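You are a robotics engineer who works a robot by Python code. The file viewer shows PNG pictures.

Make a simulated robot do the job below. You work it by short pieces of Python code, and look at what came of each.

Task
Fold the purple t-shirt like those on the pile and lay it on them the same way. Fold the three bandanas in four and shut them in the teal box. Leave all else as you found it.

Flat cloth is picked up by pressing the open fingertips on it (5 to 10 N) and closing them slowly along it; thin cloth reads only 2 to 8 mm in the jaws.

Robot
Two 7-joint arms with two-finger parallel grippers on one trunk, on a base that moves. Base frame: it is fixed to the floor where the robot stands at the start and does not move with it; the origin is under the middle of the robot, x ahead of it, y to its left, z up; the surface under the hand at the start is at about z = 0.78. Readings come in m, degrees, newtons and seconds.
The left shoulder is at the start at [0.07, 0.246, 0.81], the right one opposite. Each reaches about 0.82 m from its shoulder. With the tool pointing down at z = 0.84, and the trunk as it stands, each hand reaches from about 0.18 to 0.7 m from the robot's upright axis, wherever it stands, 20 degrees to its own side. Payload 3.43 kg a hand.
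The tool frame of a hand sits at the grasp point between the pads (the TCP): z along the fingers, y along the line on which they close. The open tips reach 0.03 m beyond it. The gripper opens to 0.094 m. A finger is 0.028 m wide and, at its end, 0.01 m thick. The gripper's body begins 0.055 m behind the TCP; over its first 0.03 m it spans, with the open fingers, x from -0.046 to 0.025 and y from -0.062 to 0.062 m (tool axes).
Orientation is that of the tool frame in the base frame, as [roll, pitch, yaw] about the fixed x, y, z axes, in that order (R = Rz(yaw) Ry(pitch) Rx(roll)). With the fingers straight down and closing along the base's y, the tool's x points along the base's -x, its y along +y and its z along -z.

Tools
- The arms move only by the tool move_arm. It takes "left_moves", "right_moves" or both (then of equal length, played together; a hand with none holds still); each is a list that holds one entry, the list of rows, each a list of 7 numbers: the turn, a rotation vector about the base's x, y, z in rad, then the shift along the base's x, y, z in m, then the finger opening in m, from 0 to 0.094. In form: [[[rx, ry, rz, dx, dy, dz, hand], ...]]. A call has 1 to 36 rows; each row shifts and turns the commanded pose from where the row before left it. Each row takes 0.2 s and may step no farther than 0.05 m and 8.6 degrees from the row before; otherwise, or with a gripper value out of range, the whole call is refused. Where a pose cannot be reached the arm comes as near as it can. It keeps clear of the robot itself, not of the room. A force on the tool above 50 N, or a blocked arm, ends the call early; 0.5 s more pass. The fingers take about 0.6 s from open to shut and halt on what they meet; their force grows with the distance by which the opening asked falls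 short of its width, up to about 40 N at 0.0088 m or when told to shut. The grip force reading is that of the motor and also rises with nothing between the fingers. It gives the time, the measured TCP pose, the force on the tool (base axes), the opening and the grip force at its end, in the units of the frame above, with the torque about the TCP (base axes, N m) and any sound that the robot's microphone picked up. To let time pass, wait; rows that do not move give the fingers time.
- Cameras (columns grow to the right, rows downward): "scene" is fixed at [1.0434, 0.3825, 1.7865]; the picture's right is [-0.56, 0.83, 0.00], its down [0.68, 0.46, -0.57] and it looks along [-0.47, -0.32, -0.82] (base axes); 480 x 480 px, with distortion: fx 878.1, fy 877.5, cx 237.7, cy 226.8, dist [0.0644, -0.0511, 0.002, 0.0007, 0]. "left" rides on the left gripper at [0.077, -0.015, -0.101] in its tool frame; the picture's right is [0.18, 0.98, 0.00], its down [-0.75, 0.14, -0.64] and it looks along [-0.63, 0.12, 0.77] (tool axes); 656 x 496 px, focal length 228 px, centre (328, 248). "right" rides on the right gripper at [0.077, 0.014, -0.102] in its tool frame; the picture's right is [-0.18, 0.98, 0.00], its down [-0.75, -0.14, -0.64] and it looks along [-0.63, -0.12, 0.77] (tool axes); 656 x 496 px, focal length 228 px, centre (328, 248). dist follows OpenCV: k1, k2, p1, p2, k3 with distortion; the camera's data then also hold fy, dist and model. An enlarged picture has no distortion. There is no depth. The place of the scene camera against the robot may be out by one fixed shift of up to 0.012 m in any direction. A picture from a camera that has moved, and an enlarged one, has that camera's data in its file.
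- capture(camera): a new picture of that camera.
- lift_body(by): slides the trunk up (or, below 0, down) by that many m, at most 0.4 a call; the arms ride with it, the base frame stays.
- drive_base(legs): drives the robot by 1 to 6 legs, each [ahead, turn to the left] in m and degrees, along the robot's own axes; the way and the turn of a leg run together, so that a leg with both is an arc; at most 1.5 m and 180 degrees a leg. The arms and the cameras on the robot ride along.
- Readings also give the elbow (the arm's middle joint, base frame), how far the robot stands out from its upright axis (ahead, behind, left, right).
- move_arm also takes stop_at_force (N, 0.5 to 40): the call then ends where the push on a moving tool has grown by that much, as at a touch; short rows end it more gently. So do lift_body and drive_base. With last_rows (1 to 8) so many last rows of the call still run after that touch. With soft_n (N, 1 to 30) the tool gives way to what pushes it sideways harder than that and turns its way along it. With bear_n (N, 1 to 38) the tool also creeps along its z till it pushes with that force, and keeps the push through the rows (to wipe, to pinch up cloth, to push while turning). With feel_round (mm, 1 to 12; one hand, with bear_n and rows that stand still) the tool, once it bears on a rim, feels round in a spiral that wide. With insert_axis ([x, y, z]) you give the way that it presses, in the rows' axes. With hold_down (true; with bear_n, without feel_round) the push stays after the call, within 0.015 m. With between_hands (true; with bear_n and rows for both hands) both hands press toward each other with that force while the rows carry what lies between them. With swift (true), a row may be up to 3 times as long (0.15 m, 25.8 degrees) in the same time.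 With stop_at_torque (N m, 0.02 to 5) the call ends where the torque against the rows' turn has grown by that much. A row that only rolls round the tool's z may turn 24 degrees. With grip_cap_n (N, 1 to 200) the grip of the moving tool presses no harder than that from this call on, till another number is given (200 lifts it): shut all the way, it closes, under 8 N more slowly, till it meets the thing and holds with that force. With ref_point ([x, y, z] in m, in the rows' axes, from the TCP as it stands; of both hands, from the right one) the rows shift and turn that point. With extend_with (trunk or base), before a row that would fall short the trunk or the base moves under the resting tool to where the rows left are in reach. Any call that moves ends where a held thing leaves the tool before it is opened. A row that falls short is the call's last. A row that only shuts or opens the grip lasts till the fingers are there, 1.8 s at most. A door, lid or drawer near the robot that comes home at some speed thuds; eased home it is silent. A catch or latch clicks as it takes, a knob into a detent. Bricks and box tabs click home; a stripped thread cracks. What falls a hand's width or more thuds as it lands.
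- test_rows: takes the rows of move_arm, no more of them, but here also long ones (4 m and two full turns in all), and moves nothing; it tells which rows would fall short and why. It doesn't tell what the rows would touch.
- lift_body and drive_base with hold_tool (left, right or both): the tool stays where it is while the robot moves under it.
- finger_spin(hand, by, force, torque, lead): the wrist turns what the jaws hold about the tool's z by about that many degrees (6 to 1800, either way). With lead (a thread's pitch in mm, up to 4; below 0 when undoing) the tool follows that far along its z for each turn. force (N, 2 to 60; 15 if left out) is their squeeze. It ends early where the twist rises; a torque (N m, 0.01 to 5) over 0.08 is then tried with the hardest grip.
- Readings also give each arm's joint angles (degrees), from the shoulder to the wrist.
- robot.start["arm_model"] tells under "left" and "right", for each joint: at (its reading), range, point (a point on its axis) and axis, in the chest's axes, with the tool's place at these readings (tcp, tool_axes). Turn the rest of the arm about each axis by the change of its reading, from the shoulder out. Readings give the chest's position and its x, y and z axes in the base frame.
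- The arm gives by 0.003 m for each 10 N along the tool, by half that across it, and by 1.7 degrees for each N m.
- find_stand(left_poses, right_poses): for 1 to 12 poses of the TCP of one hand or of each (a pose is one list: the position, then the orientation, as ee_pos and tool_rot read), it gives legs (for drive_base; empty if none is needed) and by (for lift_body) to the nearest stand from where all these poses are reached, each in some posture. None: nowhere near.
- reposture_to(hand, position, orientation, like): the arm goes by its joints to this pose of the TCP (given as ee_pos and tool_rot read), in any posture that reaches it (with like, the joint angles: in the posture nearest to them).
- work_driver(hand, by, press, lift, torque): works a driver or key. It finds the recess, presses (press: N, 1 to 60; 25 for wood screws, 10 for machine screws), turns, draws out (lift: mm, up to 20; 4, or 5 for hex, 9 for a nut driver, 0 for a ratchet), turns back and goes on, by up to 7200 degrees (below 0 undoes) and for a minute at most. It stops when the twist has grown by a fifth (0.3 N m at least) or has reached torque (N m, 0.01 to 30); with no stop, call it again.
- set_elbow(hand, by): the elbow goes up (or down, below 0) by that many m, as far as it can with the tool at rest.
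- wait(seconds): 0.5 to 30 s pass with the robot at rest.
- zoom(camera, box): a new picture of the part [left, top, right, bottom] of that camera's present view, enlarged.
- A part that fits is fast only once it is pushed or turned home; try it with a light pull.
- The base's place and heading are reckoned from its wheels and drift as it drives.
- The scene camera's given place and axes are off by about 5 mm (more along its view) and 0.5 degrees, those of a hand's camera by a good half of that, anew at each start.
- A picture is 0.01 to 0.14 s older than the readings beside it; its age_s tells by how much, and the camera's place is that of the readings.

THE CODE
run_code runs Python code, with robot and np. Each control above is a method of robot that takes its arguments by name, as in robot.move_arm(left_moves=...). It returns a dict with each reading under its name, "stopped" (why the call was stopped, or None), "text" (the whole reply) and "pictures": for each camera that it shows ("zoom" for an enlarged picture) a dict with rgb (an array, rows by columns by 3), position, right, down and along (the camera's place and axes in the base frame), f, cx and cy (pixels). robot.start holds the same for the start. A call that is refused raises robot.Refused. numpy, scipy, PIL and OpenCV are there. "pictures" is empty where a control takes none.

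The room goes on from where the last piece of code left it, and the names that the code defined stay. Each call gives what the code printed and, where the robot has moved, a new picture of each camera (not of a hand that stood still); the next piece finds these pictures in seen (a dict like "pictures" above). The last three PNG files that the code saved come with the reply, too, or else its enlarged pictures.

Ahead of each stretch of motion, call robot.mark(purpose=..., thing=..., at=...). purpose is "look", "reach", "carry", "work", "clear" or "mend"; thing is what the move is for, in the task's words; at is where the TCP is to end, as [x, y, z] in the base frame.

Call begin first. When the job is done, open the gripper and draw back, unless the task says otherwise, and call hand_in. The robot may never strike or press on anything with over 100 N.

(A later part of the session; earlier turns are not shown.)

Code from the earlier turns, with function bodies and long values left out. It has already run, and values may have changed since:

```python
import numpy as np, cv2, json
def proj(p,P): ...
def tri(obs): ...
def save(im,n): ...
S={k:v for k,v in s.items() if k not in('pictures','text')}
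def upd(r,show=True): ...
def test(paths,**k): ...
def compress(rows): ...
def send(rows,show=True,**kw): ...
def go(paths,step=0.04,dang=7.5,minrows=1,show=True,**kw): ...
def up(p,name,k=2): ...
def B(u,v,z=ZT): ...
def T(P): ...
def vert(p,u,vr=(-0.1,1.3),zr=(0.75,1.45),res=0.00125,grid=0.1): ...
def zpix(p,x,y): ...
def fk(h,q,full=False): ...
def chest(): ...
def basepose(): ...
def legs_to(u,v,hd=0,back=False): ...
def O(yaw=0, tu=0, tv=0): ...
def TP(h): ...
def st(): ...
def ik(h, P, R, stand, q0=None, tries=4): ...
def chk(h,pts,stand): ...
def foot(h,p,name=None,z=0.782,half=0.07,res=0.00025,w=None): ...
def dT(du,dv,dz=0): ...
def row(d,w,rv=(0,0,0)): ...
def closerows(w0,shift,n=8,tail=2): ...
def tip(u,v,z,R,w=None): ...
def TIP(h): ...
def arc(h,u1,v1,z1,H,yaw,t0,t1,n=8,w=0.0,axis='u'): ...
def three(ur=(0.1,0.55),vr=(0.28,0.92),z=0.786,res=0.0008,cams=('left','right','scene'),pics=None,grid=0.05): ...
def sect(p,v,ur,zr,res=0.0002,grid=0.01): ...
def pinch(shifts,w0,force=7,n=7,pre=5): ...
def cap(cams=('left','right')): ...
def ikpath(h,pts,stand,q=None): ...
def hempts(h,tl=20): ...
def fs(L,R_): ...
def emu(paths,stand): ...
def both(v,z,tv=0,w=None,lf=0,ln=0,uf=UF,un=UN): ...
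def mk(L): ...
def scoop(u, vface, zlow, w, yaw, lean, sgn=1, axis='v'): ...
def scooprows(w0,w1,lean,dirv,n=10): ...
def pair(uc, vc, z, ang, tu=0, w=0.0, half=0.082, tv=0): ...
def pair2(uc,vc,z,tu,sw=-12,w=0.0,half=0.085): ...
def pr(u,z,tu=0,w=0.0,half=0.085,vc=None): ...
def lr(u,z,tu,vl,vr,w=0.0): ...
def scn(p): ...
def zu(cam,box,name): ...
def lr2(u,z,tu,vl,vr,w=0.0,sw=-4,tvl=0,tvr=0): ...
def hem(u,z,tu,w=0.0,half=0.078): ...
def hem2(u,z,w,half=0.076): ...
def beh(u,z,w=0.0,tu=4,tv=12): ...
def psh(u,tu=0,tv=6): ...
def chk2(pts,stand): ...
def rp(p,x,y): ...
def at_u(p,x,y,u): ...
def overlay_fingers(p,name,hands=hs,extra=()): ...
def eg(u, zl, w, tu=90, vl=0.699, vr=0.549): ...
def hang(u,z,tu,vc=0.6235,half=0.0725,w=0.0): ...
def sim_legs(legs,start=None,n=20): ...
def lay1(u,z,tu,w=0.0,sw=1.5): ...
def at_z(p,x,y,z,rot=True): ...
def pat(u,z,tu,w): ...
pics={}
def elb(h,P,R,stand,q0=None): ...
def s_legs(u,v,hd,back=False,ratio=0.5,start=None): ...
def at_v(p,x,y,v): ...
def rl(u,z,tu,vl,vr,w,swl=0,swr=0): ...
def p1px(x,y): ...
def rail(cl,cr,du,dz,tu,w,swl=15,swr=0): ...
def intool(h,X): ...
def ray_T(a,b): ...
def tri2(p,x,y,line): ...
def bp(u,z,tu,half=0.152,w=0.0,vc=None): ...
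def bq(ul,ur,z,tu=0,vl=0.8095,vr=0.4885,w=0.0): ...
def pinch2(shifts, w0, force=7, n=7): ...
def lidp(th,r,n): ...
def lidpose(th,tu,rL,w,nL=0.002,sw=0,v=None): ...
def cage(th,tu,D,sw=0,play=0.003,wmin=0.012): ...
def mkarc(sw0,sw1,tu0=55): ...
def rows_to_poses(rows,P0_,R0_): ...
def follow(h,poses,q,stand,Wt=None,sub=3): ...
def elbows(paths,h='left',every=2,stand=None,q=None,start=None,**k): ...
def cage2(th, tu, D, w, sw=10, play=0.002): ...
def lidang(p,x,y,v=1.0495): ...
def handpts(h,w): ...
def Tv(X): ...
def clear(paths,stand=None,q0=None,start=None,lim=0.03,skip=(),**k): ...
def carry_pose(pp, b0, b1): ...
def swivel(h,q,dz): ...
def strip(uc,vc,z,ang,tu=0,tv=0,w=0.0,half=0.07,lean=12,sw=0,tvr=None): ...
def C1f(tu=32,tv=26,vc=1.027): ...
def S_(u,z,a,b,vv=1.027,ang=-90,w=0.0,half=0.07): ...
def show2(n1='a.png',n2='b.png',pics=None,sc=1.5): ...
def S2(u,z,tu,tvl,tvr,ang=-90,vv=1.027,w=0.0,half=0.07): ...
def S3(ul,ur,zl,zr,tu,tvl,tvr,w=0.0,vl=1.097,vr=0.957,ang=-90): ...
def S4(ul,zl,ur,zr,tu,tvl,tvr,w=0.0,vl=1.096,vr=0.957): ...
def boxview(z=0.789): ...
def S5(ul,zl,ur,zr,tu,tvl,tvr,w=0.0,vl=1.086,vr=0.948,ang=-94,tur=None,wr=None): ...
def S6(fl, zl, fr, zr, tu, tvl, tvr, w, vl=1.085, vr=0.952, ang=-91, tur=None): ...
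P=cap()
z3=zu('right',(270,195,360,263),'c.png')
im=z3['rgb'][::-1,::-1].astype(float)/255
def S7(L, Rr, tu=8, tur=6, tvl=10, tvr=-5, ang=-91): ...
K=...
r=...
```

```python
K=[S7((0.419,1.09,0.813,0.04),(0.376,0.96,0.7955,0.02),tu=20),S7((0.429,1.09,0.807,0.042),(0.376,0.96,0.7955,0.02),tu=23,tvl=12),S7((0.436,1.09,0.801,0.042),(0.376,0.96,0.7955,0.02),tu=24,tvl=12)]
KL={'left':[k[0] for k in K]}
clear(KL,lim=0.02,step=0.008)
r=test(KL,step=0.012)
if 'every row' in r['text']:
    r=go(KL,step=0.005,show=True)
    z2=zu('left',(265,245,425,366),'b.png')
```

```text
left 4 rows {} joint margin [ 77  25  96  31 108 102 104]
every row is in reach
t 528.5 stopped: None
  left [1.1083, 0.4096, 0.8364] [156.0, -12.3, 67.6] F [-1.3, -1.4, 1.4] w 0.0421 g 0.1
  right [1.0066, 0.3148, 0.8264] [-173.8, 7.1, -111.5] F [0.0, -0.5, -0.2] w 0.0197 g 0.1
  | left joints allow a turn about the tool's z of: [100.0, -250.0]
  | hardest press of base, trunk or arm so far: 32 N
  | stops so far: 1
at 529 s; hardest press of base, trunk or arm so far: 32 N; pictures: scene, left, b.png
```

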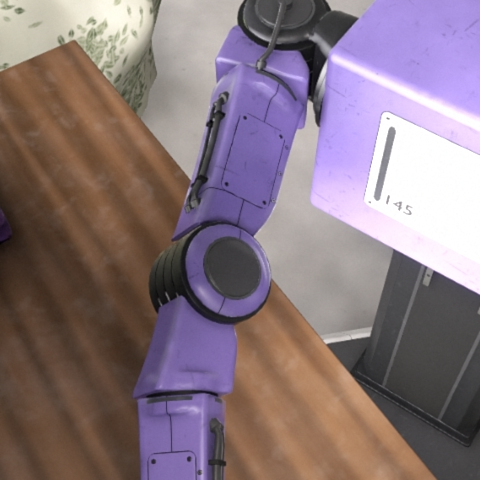

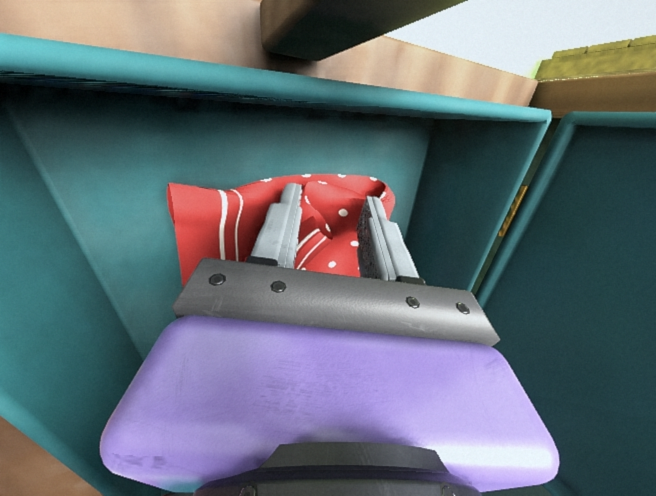

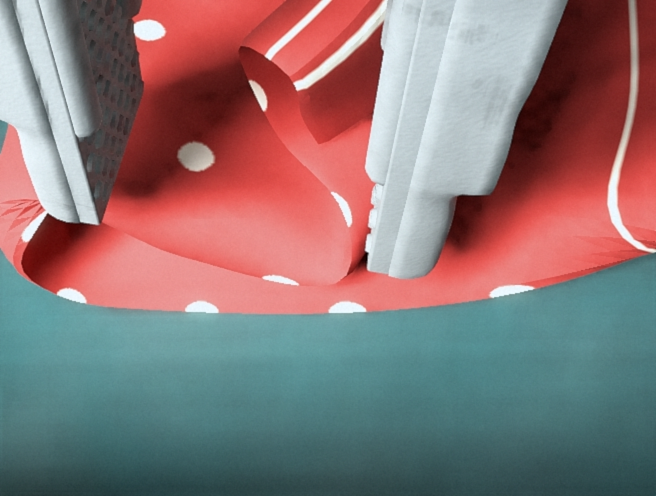

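```python
P=cap()
z1=zu('right',(290,170,470,306),'a.png')
z2=zu('left',(250,215,430,351),'b.png')
for nm,(x,y) in dict(corner=(358,238),ridge=(300,170)).items(): pass
print(T(z2['position']),T(z1['position']))
```

```text
[0.3898 1.1398 0.9386] [0.3576 0.8681 0.9151]
at 529 s; hardest press of base, trunk or arm so far: 32 N; pictures: a.png, b.png
```

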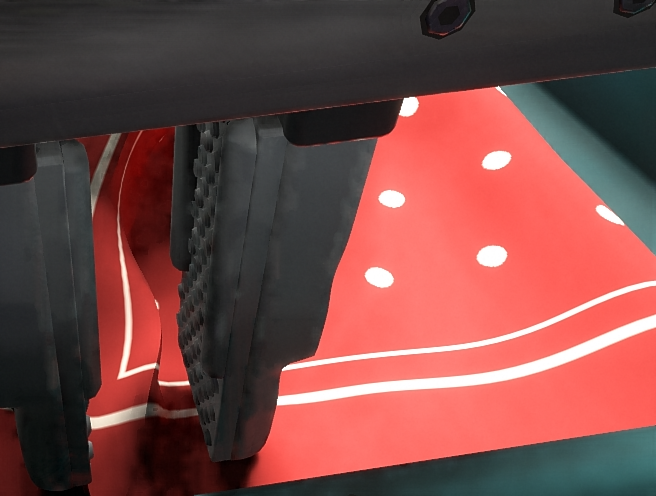

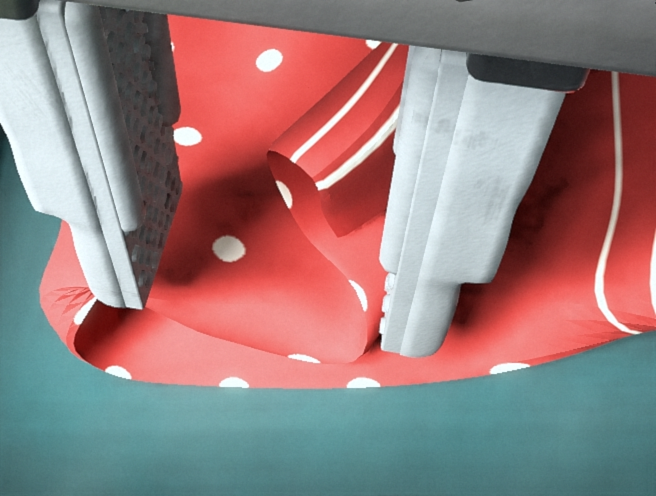

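```python
for nm,(x,y) in dict(dot0=(305,358),dot1=(358,292),dot2=(285,195),ridge=(268,152),thin=(293,162),thick=(318,188),corner=(338,236),hem2=(388,210),ridge2=(385,47),dotflat=(228,249),dotflat2=(187,135),low1=(235,382),low2=(362,382),low3=(508,368)).items():
    print(nm,[np.round(at_z(z2,x,y,z),3).tolist() for z in (0.80,0.81,0.82,0.83)])
```

```text
dot0 [[0.455, 1.104, 0.8], [0.451, 1.107, 0.81], [0.446, 1.109, 0.82], [0.441, 1.112, 0.83]]
dot1 [[0.446, 1.092, 0.8], [0.442, 1.096, 0.81], [0.438, 1.099, 0.82], [0.433, 1.103, 0.83]]
dot2 [[0.462, 1.071, 0.8], [0.457, 1.076, 0.81], [0.452, 1.081, 0.82], [0.447, 1.086, 0.83]]
ridge [[0.467, 1.06, 0.8], [0.462, 1.066, 0.81], [0.456, 1.072, 0.82], [0.451, 1.078, 0.83]]
thin [[0.461, 1.064, 0.8], [0.456, 1.069, 0.81], [0.451, 1.075, 0.82], [0.446, 1.08, 0.83]]
thick [[0.455, 1.07, 0.8], [0.45, 1.075, 0.81], [0.446, 1.08, 0.82], [0.441, 1.085, 0.83]]
corner [[0.45, 1.081, 0.8], [0.446, 1.085, 0.81], [0.441, 1.09, 0.82], [0.437, 1.094, 0.83]]
hem2 [[0.44, 1.077, 0.8], [0.436, 1.081, 0.81], [0.433, 1.086, 0.82], [0.429, 1.09, 0.83]]
ridge2 [[0.442, 1.039, 0.8], [0.438, 1.046, 0.81], [0.434, 1.054, 0.82], [0.43, 1.061, 0.83]]
dotflat [[0.474, 1.082, 0.8], [0.468, 1.086, 0.81], [0.462, 1.09, 0.82], [0.456, 1.094, 0.83]]
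dotflat2 [[0.489, 1.053, 0.8], [0.482, 1.059, 0.81], [0.475, 1.066, 0.82], [0.468, 1.072, 0.83]]
low1 [[0.469, 1.108, 0.8], [0.464, 1.111, 0.81], [0.458, 1.113, 0.82], [0.452, 1.115, 0.83]]
low2 [[0.444, 1.109, 0.8], [0.44, 1.111, 0.81], [0.436, 1.113, 0.82], [0.432, 1.115, 0.83]]
low3 [[0.419, 1.107, 0.8], [0.417, 1.109, 0.81], [0.415, 1.112, 0.82], [0.413, 1.114, 0.83]]
at 529 s; hardest press of base, trunk or arm so far: 32 N; pictures: none, as the robot has not moved
```

```python
K=[S7((0.425,1.088,0.812,0.04),(0.376,0.96,0.7955,0.02),tu=20,tvl=11),S7((0.395,1.088,0.812,0.036),(0.373,0.96,0.7955,0.02),tu=13),S7((0.372,1.09,0.806,0.028),(0.369,0.96,0.7955,0.02),tu=8),S7((0.358,1.091,0.80,0.02),(0.368,0.96,0.7955,0.02),tu=5,tur=5)]
K2=[S7((0.362,1.091,0.82,0.02),(0.37,0.96,0.82,0.02),tu=6,tur=5),S7((0.37,1.091,0.88,0.03),(0.37,0.958,0.88,0.03),tu=14,tur=12,tvl=15,tvr=2)]
clear(mk(K+K2),lim=0.02,step=0.008)
r=test(mk(K+K2),step=0.012)
if 'every row' in r['text']:
    r=go(mk(K),step=0.008,show=True)
    z2=zu('left',(265,245,425,366),'c.png')
    r=go(mk(K2),step=0.02,show=False)
    z1=zu('right',(225,215,465,396),'a.png'); z2=zu('left',(235,205,455,371),'b.png')
```

```text
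left 22 rows {'boxF': (0.005, 'body', 10)} joint margin [ 61  25  97  31 111  89 104]
  right 22 rows {'boxF': (0.008, 'body', 8)} joint margin [ 65   9  89  25 115  86 163]
every row is in reach
t 531.5 stopped: None
  left [1.0382, 0.4412, 0.8304] [175.1, -10.4, 67.2] F [0.3, -1.3, 0.0] w 0.0203 g 0.3
  right [0.9993, 0.3178, 0.8261] [-175.0, 6.8, -111.2] F [-0.2, -0.9, -0.5] w 0.02 g 0.0
  | left joints allow a turn about the tool's z of: [120.0, -250.0]
  | right joints allow a turn about the tool's z of: [190.0, -160.0]
  | hardest press of base, trunk or arm so far: 32 N
  | stops so far: 1
at 533 s; hardest press of base, trunk or arm so far: 32 N; pictures: scene, right, left, c.png, a.png, b.png
```

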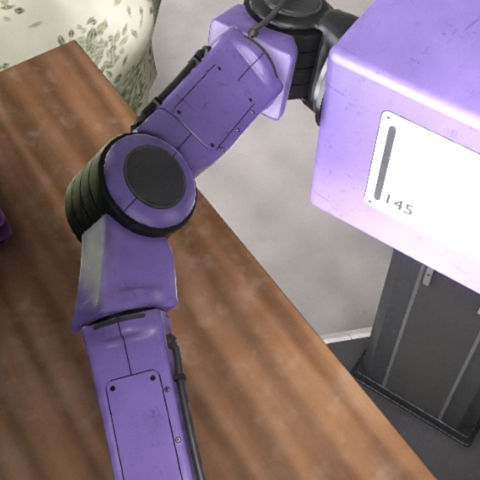

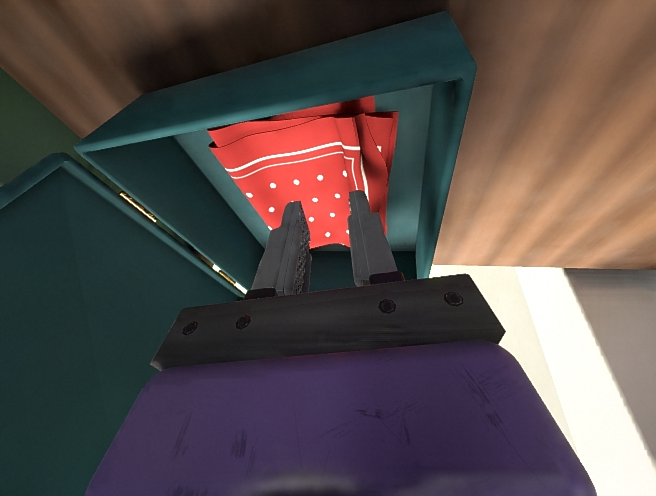

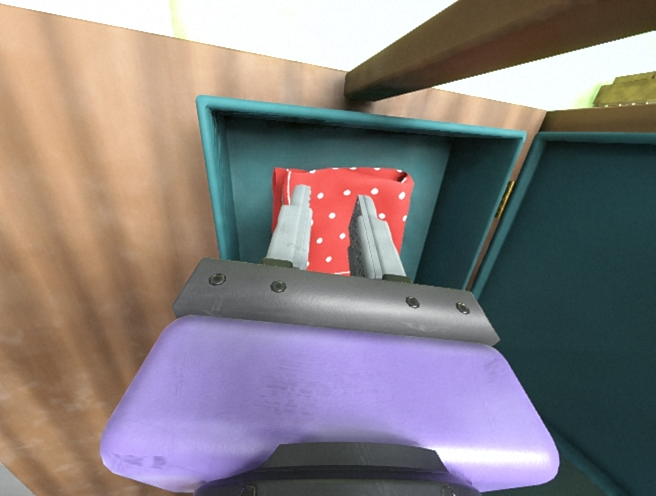

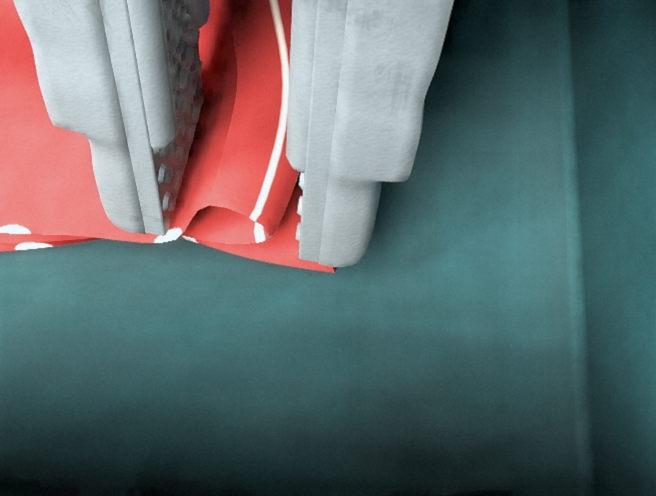

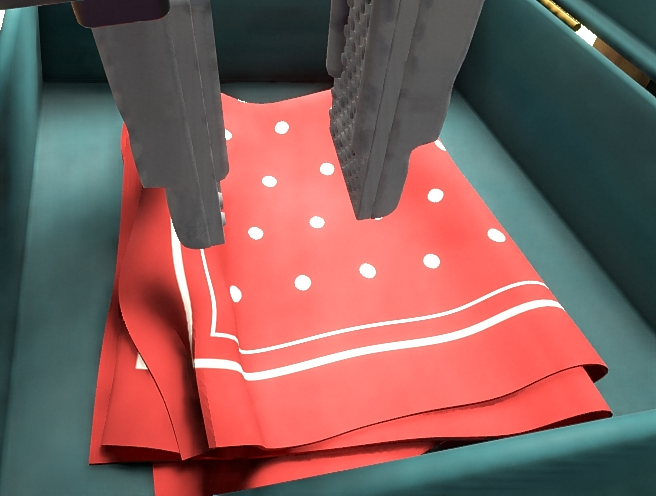

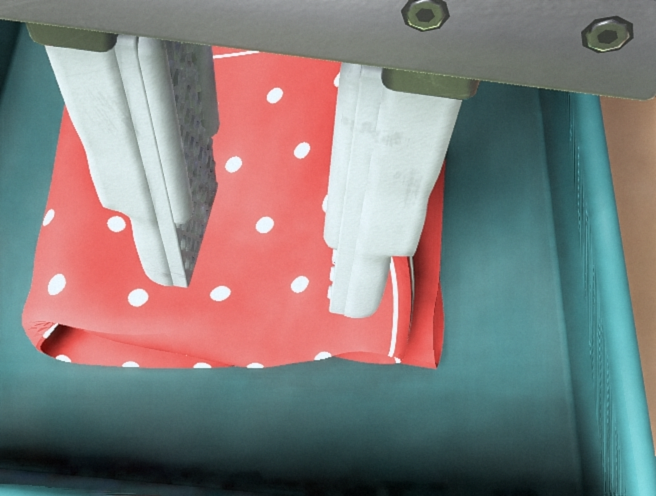

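```python
for k in ['P0.left','P0.right','P1.left','P1.right','P2.left','P2.right','P3.left','P3.right']: print(k,np.round(T(pics[k]['position']),3))
save(vert(pics['P1.left'],0.425,(0.0,0.85),(1.1,1.42),0.0008,0.05),'a.png')
save(vert(pics['P1.right'],0.425,(0.0,0.85),(1.1,1.42),0.0008,0.05),'b.png')
```

```text
P0.left [-0.191  0.599  1.118]
P0.right [-0.092  0.244  1.088]
P1.left [-0.127  0.624  1.335]
P1.right [-0.012  0.284  1.319]
P2.left [0.175 0.831 1.202]
P2.right [0.181 0.278 1.201]
P3.left [0.544 0.79  0.992]
P3.right [0.461 0.296 0.991]
at 533 s; hardest press of base, trunk or arm so far: 32 N; pictures: a.png, b.png
```

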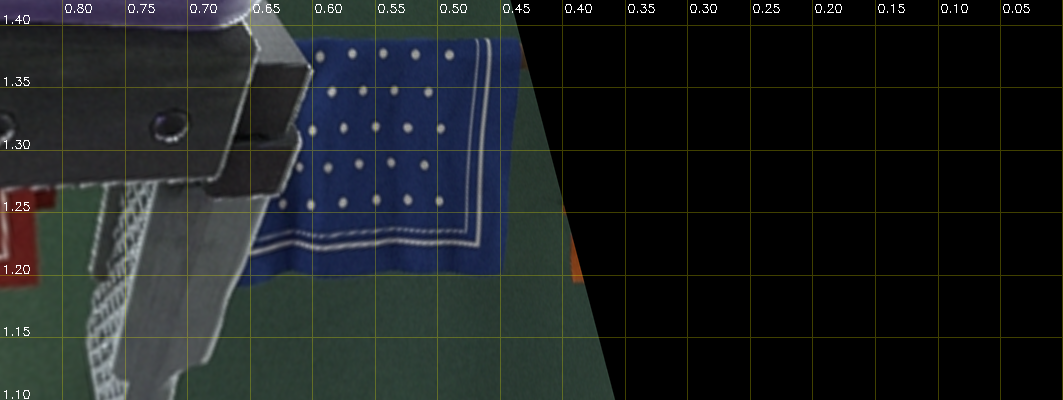

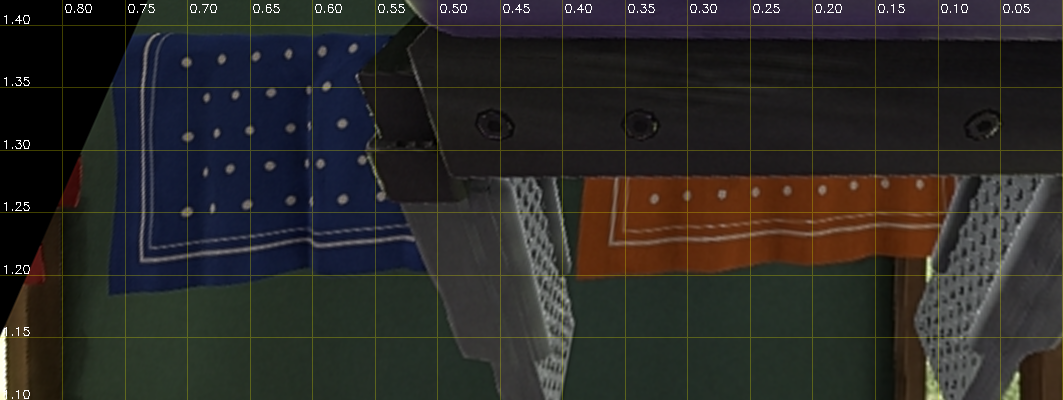

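```python
OUT=[S2(0.36,0.93,26,20,10,w=0.05),S2(0.345,0.975,36,24,14,w=0.06)]
qo=clear(mk(OUT),lim=0.06,step=0.02)
b0=basepose(); legs=[[-0.035,-21.7]]; b1=tuple(sim_legs(legs)[-1]); print(b1)
cz=S['chest position'][2]
st0=carry_pose(OUT[-1],b0,b1); print([np.round(T(p[0]),3) for p in st0])
cl=(0.425,0.749,1.187); cr=(0.425,0.464,1.20)
for swl,swr in ((0,0),(-10,0),(10,0),(20,-10)):
    RB=[rl(0.33,1.03,70,0.775,0.56,0.06,swl/2,swr/2),rail(cl,cr,-0.03,-0.085,115,0.06,swl,swr),rail(cl,cr,-0.005,-0.06,128,0.06,swl,swr),rail(cl,cr,0,-0.015,135,0.06,swl,swr),rail(cl,cr,0,0.024,138,0.06,swl,swr)]
    print(swl,swr)
    q=clear(mk(RB),stand=(*b1,cz),q0=qo,start={'left':st0[0],'right':st0[1]},lim=0.03,skip=('blue',)); print({h:np.round(v) for h,v in q.items()})
```

```text
left 6 rows {'pillar': (0.015, 'elbow', 5), 'boxF': (0.036, 'finger', 0), 'boxL': (0.048, 'finger', 0)} joint margin [ 40  40  99  45  74  98 124]
  right 6 rows {'boxF': (0.037, 'finger', 0), 'boxR': (0.042, 'finger', 0)} joint margin [ 39  23  91  51  77 106 126]
(np.float64(-0.23677332465318165), np.float64(0.6756695388003326), np.float64(-0.03131468643171331))
[array([0.405, 0.856, 0.997]), array([0.353, 0.724, 0.996])]
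0 0
  left 16 rows {} joint margin [ 34  35 100  15   2  41  82]
  right 16 rows {} joint margin [ 20  26 103  13   2  42  65]
{'left': array([ 116.,   12.,   43.,   90., -162., -121.,   90.]), 'right': array([ 130.,   22.,   23.,   99., -162., -121.,  106.])}
-10 0
  left 16 rows {} joint margin [ 35  44  97  14 -20  54  86]
  right 16 rows {} joint margin [ 20  26 103  13   1  42  66]
{'left': array([ 111.,   21.,   50.,   92., -184., -109.,   86.]), 'right': array([ 130.,   22.,   23.,   99., -163., -120.,  106.])}
10 0
  left 16 rows {} joint margin [ 34  25 100  17  26  31  75]
  right 16 rows {} joint margin [ 20  26 103  13   2  42  65]
{'left': array([ 121.,    2.,   35.,   87., -138., -131.,   96.]), 'right': array([ 130.,   22.,   23.,   99., -162., -121.,  106.])}
20 -10
  left 17 rows {} joint margin [ 33  12 101  19  49  26  68]
  right 17 rows {} joint margin [ 19  25 103  15  29  32  56]
{'left': array([ 124.,  -11.,   26.,   82., -115., -135.,  101.]), 'right': array([ 133.,    7.,   15.,   98., -135., -129.,  115.])}
at 533 s; hardest press of base, trunk or arm so far: 32 N; pictures: none, as the robot has not moved
```

```python
OUT=[S2(0.37,0.91,22,19,8,w=0.05),S2(0.375,0.94,30,22,12,w=0.06)]
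qo=clear(mk(OUT),lim=0.06,step=0.02)
robot.mark(purpose='clear',thing='red bandana',at=[float(x) for x in OUT[-1][0][0]])
r=go(mk(OUT),step=0.03,show=False); st()
P=boxview(0.795)
```

```text
left 3 rows {'pillar': (0.024, 'elbow', 2), 'boxF': (0.031, 'finger', 0), 'boxL': (0.046, 'finger', 0)} joint margin [ 49  41 101  59  84 100 126]
  right 3 rows {'boxF': (0.031, 'finger', 0), 'boxR': (0.042, 'finger', 0)} joint margin [ 49  26  92  60  85 109 142]
  left T [0.3601 1.0871 0.9648] q [121.2, 21.9, 43.5, 84.8, -80.2, -55.3, -36.7] elbow [-0.032   1.1113  1.25  ]
  right T [0.3603 0.9459 0.9638] q [120.8, 3.4, 49.2, 83.9, -80.1, -44.9, 29.3] elbow [0.19   0.5797 1.257 ]
at 535 s; hardest press of base, trunk or arm so far: 32 N; pictures: scene, right, left, o1.png, o2.png, o3.png
```

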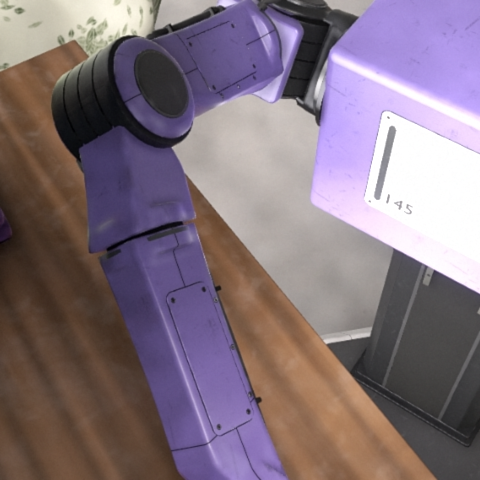

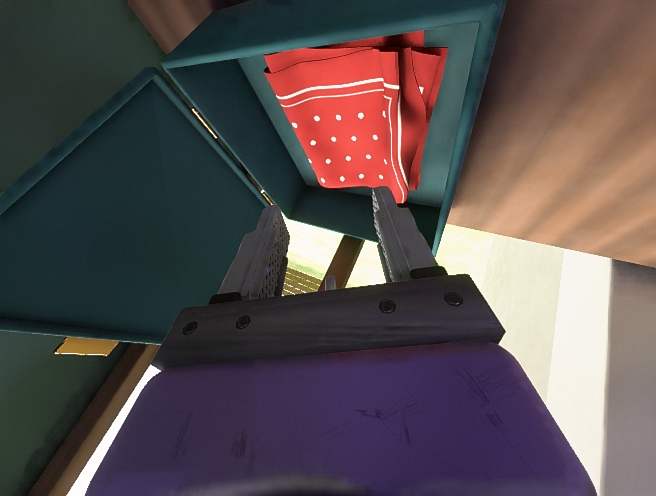

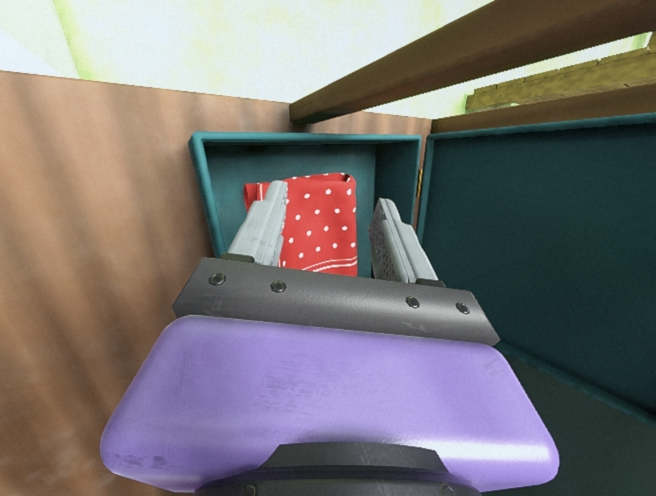

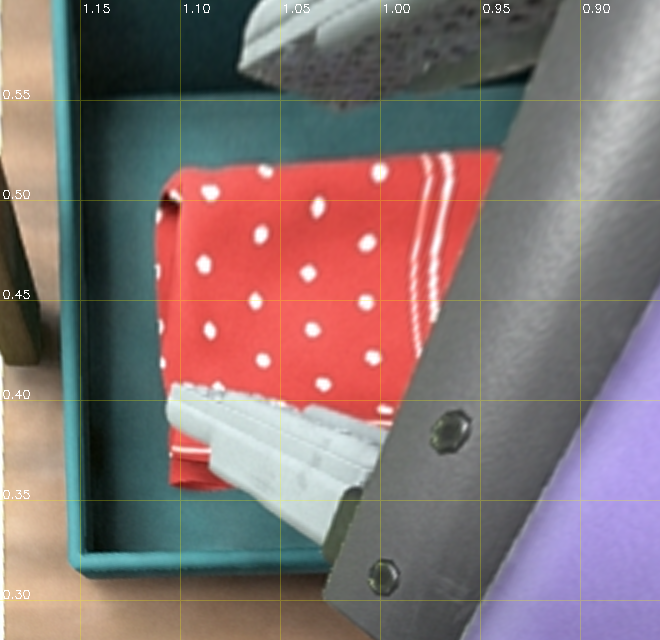

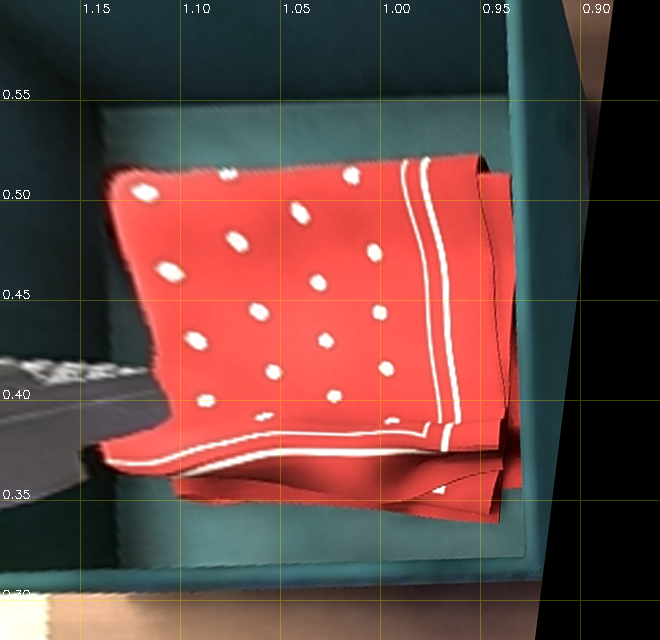

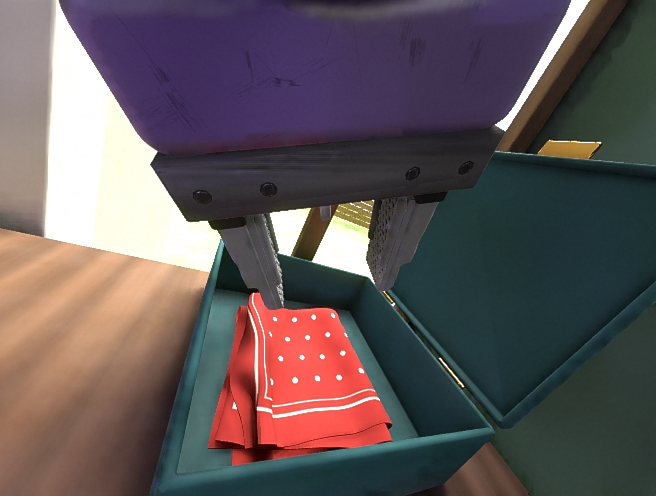

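```python
robot.mark(purpose='reach',thing='blue bandana',at=[float(x) for x in rail(cl,cr,0,0.024,138,0.06,15,-8)[0][0]])
r=robot.drive_base(legs=[[-0.035,-21.7]]); upd(r,False); print(r['stopped'],basepose()); st()
swl,swr=15,-8
RB=[rl(0.37,1.02,70,0.79,0.58,0.06,swl/2,swr/2),rail(cl,cr,-0.03,-0.095,112,0.06,swl,swr),rail(cl,cr,-0.005,-0.06,128,0.06,swl,swr)]
RC=[rail(cl,cr,0,-0.015,135,0.06,swl,swr),rail(cl,cr,0,0.024,138,0.06,swl,swr)]
q=clear(mk(RB+RC),lim=0.04,skip=('blue',)); print({h:np.round(v) for h,v in q.items()})
r=test(mk(RB+RC))
```

```text
None (np.float64(-0.2368), np.float64(0.674), np.float64(-0.9313146864317048))
  left T [0.4376 0.8335 0.9648] q [121.2, 21.8, 43.4, 84.8, -80.1, -55.3, -36.8] elbow [0.0847 1.0071 1.25  ]
  right T [0.3839 0.7031 0.964 ] q [120.8, 3.3, 49.1, 83.8, -79.9, -44.9, 29.2] elbow [0.0866 0.431  1.257 ]
  left 17 rows {} joint margin [ 37  24 104  24  33  26  74]
  right 17 rows {} joint margin [ 27  26 101  23  19  35  62]
{'left': array([ 121.,    1.,   35.,   86., -131., -135.,   96.]), 'right': array([ 131.,   12.,   20.,   97., -145., -127.,  109.])}
every row is in reach
at 536 s; hardest press of base, trunk or arm so far: 32 N; pictures: scene, right, left
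```

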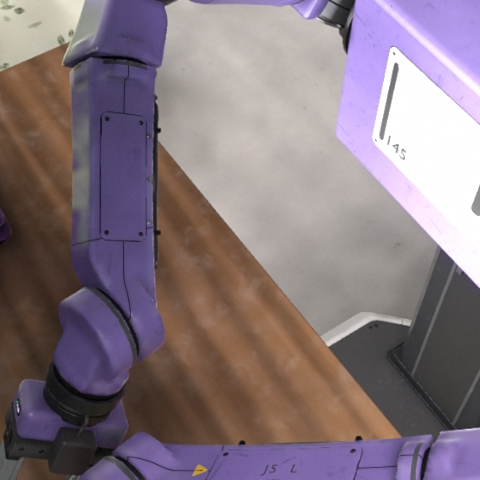

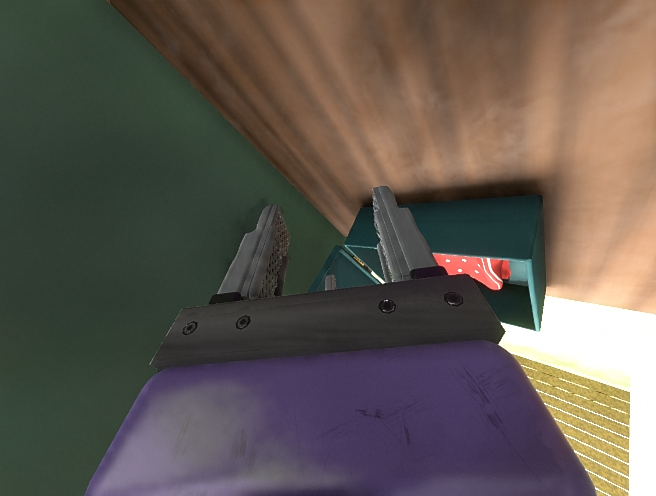

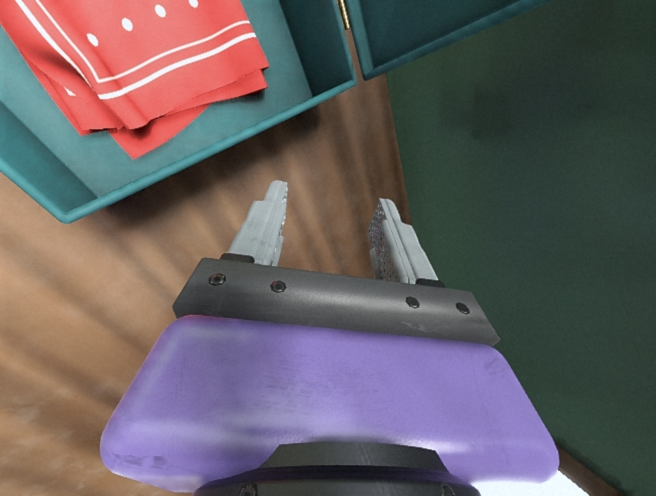

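```python
r=go(mk(RB),step=0.04,dang=7.5); st()
Pb=show2()
```

```text
t 540.1 stopped: None
  left [0.9404, 0.1123, 1.1088] [52.0, 0.2, 83.3] F [-5.1, -3.8, 2.2] w 0.0602 g 0.1
  right [0.8386, -0.144, 1.1212] [-51.8, 0.0, -119.5] F [-4.6, -1.0, -0.6] w 0.0597 g 0.0
  | left joints allow a turn about the tool's z of: [130.0, -100.0]
  | right joints allow a turn about the tool's z of: [80.0, -130.0]
  | hardest press of base, trunk or arm so far: 32 N
  | stops so far: 1
  left T [0.3964 0.7438 1.1088] q [114.2, 0.3, 35.8, 88.7, -126.0, -137.9, 98.8] elbow [0.1094 0.9017 1.223 ]
  right T [0.3964 0.468  1.1212] q [124.6, 13.8, 20.9, 101.4, -144.1, -127.3, 108.8] elbow [0.0756 0.3664 1.264 ]
at 540 s; hardest press of base, trunk or arm so far: 32 N; pictures: scene, right, left, a.png, b.png
```

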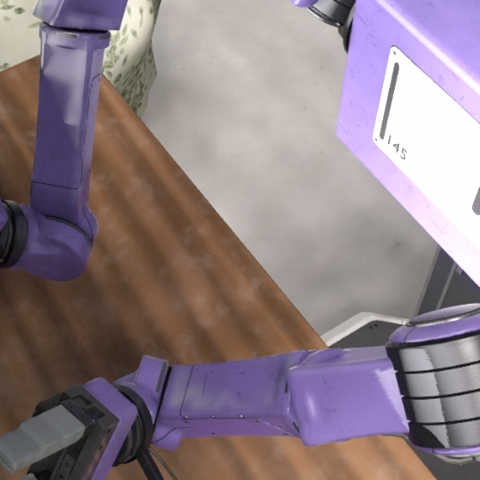

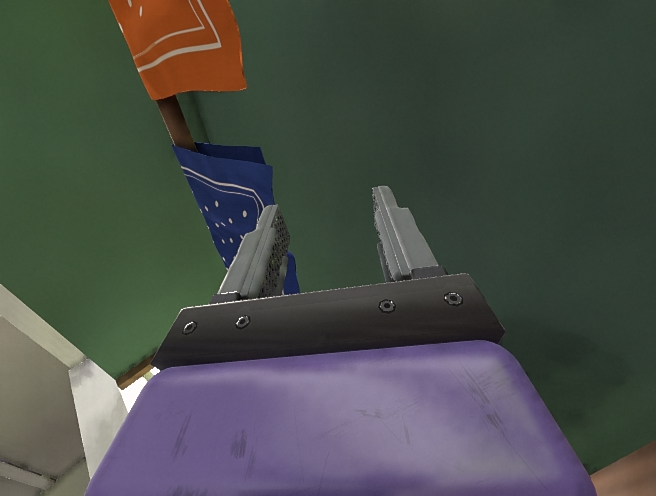

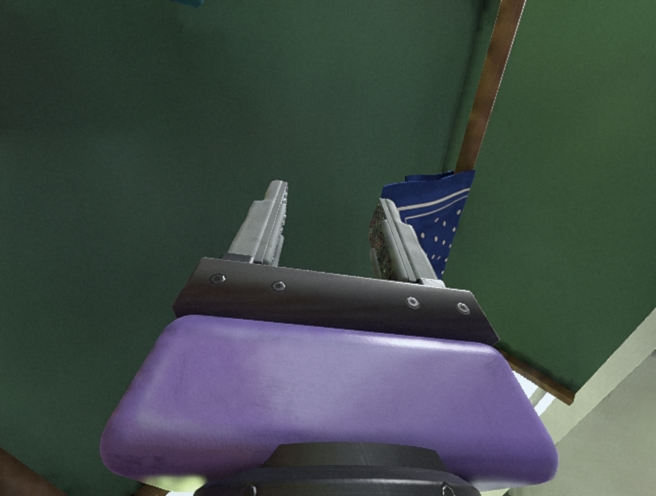

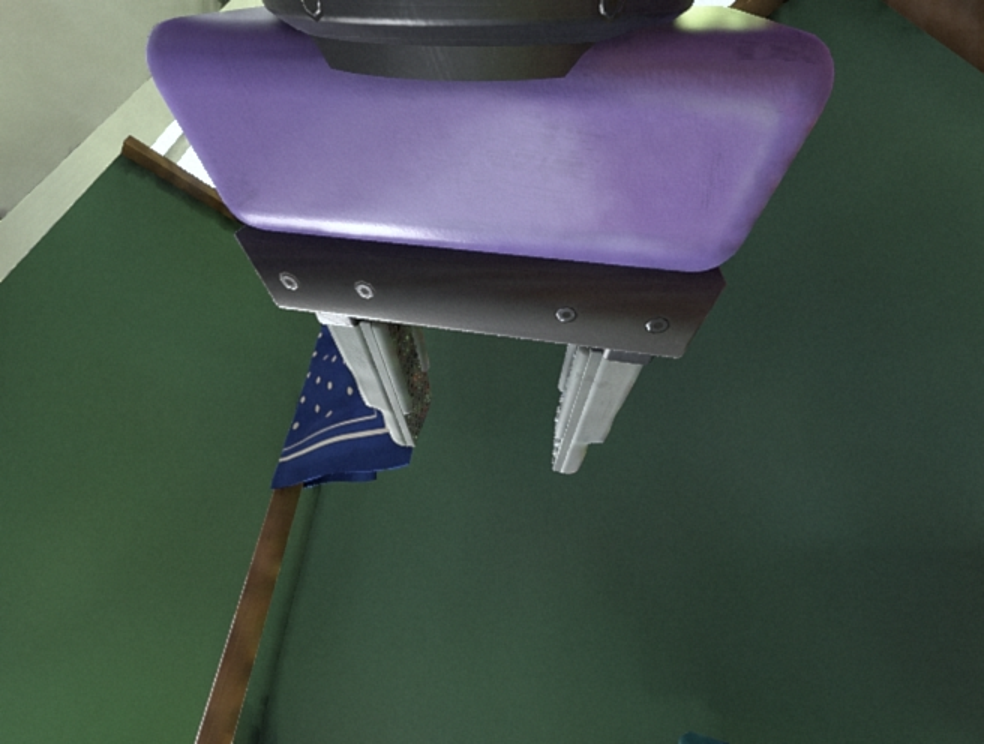

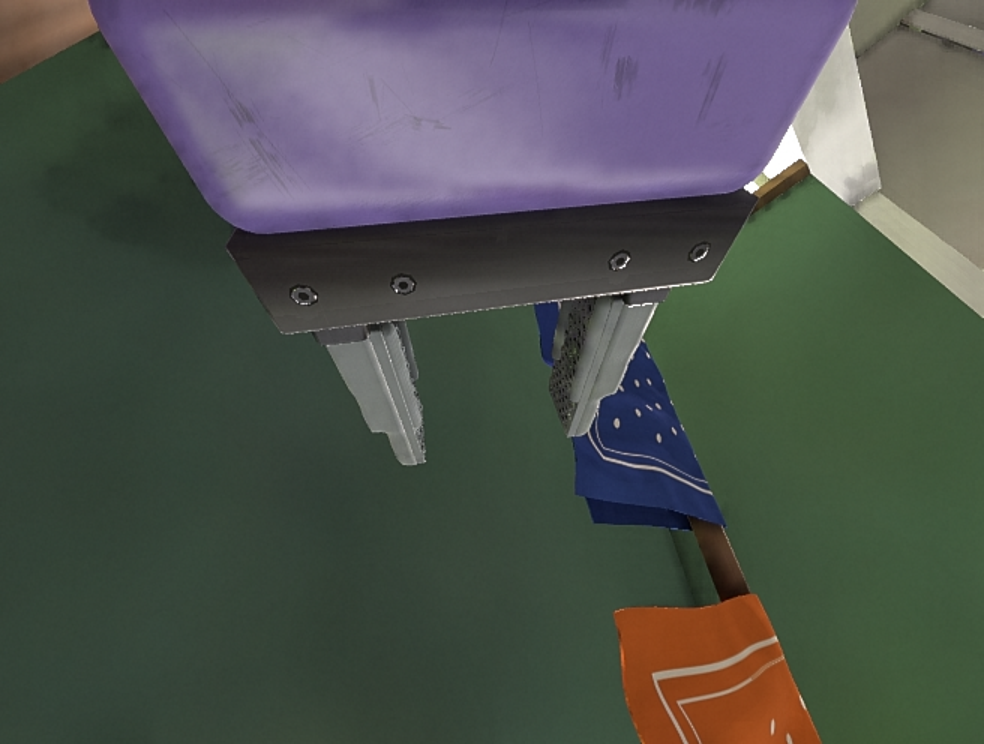

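```python
def pv(p,u,v,z):
    x=proj(p,np.array([B(u,v,z)]))[0]; return (p,x[0],x[1])
XL,e=tri([rp(Pb['left'],410/1.5,463/1.5),pv(pics['P1.right'],0.425,0.762,1.185)]); print('blue L',T(XL),e)
XR,e=tri([rp(Pb['right'],576/1.5,494/1.5),pv(pics['P1.left'],0.425,0.448,1.2)]); print('blue R',T(XR),e)
XO,e=tri([rp(Pb['right'],615/1.5,610/1.5),pv(pics['P1.right'],0.425,0.388,1.196)]); print('orange L',T(XO),e)
for u in (0.41,0.425,0.44,0.46,0.475):
    print(u,'L',np.round(at_u(Pb['left'],410/1.5,463/1.5,u),3),'Lback',np.round(at_u(Pb['left'],376/1.5,478/1.5,u),3),'R',np.round(at_u(Pb['right'],576/1.5,494/1.5,u),3),'Rback',np.round(at_u(Pb['right'],593/1.5,522/1.5,u),3))
z1=zu('left',(160,220,320,341),'a.png'); z2=zu('right',(330,240,500,368),'b.png')
```

```text
blue L [0.4226 0.7591 1.1856] [0.00029638350357394713, 0.00029638350357389856]
blue R [0.4276 0.4451 1.2001] [0.002169714481618133, 0.002169714481618271]
orange L [0.4199 0.39   1.1978] [0.0031527152238346105, 0.0031527152238344895]
0.41 L [0.41  0.764 1.169] Lback [0.41  0.768 1.195] R [0.41  0.437 1.177] Rback [0.41  0.426 1.185]
0.425 L [0.425 0.758 1.188] Lback [0.425 0.763 1.218] R [0.425 0.442 1.198] Rback [0.425 0.429 1.207]
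0.44 L [0.44  0.753 1.208] Lback [0.44  0.758 1.242] R [0.44  0.448 1.219] Rback [0.44  0.433 1.228]
0.46 L [0.46  0.746 1.234] Lback [0.46  0.752 1.273] R [0.46  0.455 1.246] Rback [0.46  0.438 1.258]
0.475 L [0.475 0.74  1.254] Lback [0.475 0.747 1.297] R [0.475 0.461 1.267] Rback [0.475 0.442 1.279]
at 540 s; hardest press of base, trunk or arm so far: 32 N; pictures: a.png, b.png
```

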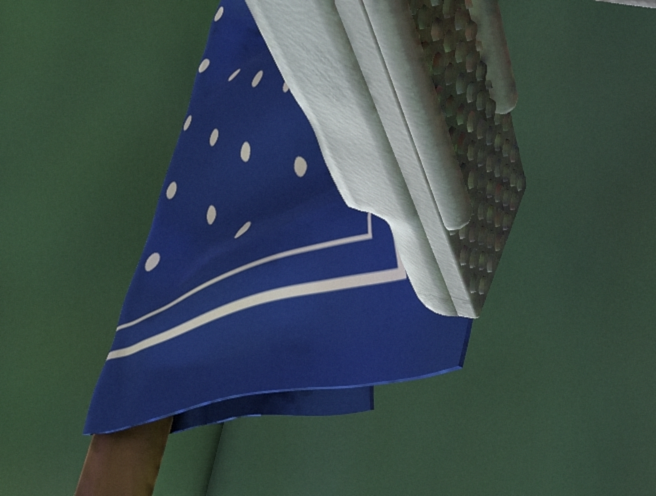

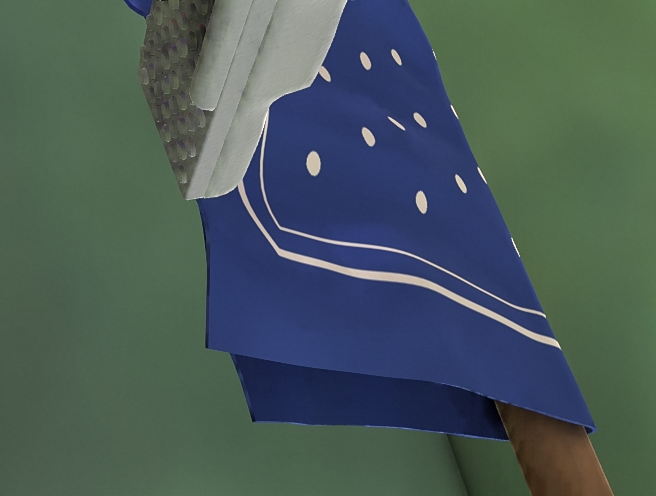

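```python
cl=(0.4226,0.743,1.186); cr=(0.427,0.461,1.20)
RC=[rail(cl,cr,0,-0.015,135,0.06,swl,swr),rail(cl,cr,0,0.022,138,0.06,swl,swr)]
r=go(mk(RC),step=0.025,show=False)
z1=zu('left',(230,220,420,363),'c.png')
r=go(mk([rail(cl,cr,0,0.022,138,0.0,swl,swr)]),minrows=4,show=False)
r=send({'left':[row([0,0,0],0)],'right':[row([0,0,0],0)]})
z1=zu('left',(230,220,420,363),'a.png'); z2=zu('right',(260,220,450,363),'b.png')
```

```text
t 543.4 stopped: None
  left [0.9446, 0.1048, 1.1859] [42.0, 0.0, 83.4] F [-5.0, -4.4, 2.6] w 0.0019 g 40.0
  right [0.8467, -0.1516, 1.1992] [-42.0, -0.1, -119.9] F [-4.4, -0.4, -0.5] w 0.0019 g 39.9
  | left joints allow a turn about the tool's z of: [100.0, -100.0]
  | right joints allow a turn about the tool's z of: [80.0, -120.0]
  | hardest press of base, trunk or arm so far: 32 N
  | stops so far: 1
at 544 s; hardest press of base, trunk or arm so far: 32 N; pictures: scene, right, left, c.png, a.png, b.png
```

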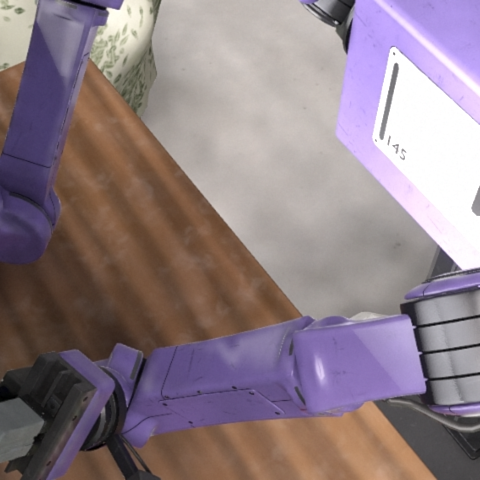

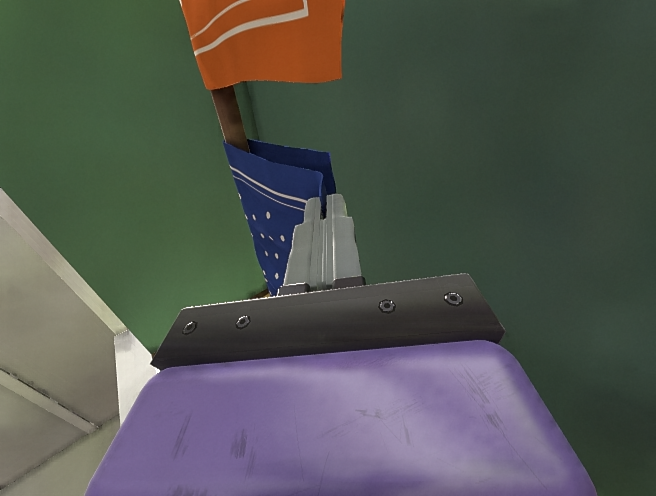

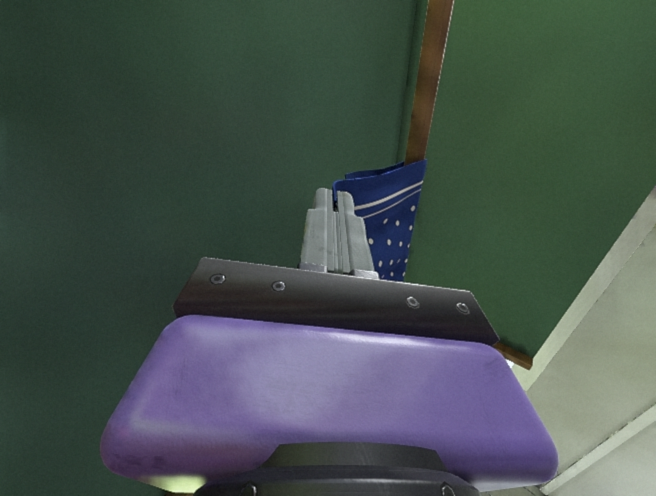

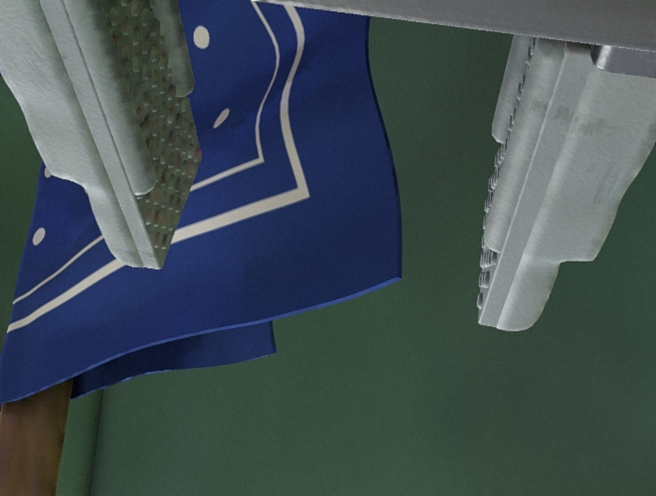

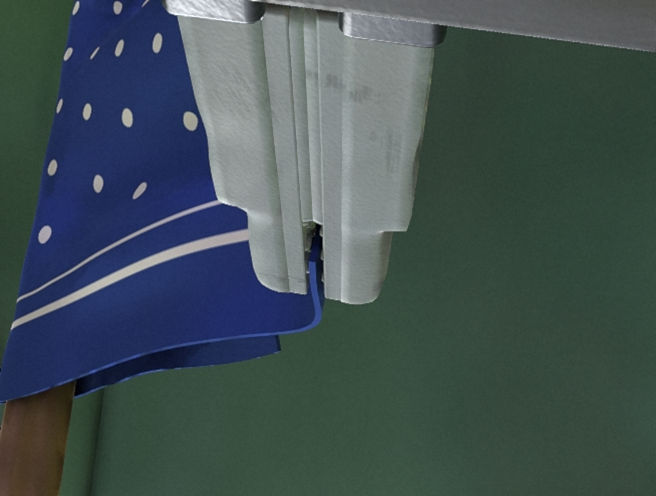

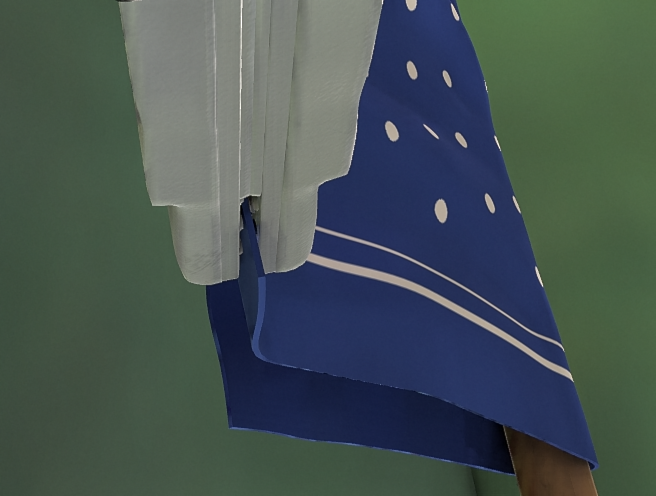

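```python
PO=[rl(0.37,1.235,122,0.748,0.458,0.0,12,-6),rl(0.29,1.25,95,0.762,0.462,0.0,6,-3),rl(0.21,1.25,70,0.78,0.472,0.0,0,0)]
HG=[rl(0.25,1.19,55,0.80,0.49,0.0),bp(0.325,1.135,45,0.155)]
q=clear(mk(PO+HG),lim=0.04,skip=('blue',)); print({h:np.round(v) for h,v in q.items()})
r=test(mk(PO+HG))
if 'every row' in r['text']:
    robot.mark(purpose='carry',thing='blue bandana',at=[float(x) for x in HG[-1][0][0]])
    r=go(mk(PO),step=0.03,dang=7); st()
    P=show2()
```

```text
left 14 rows {'pillar': (0.034, 'elbow', 11)} joint margin [ 1 26 84  7 38 31 79]
  right 14 rows {} joint margin [-50  -2 130   0  20  43  64]
{'left': array([147.,  40.,  57., 115., -71., -75.,   5.]), 'right': array([ 182.,  -25.,    0.,  116., -141.,   29.,   56.])}
every row is in reach
t 546.5 stopped: None
  left [0.7542, 0.2249, 1.26] [109.8, -0.1, 68.4] F [-3.9, -2.8, 2.3] w 0.0019 g 39.7
  right [0.6405, -0.06, 1.261] [-109.9, 0.1, -111.5] F [-1.7, -1.2, -2.8] w 0.0019 g 40.5
  | left joints allow a turn about the tool's z of: [210.0, -140.0]
  | right joints allow a turn about the tool's z of: [160.0, -180.0]
  | hardest press of base, trunk or arm so far: 32 N
  | stops so far: 1
  left T [0.1817 0.7797 1.26  ] q [153.8, 46.2, 77.0, 134.9, -75.6, -98.3, 30.8] elbow [-0.0582  1.1095  1.321 ]
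  right T [0.1813 0.473  1.261 ] q [169.9, 66.3, 59.0, 140.6, -79.8, -85.6, 10.0] elbow [-0.1374  0.1742  1.26  ]
at 548 s; hardest press of base, trunk or arm so far: 32 N; pictures: scene, right, left, a.png, b.png
```

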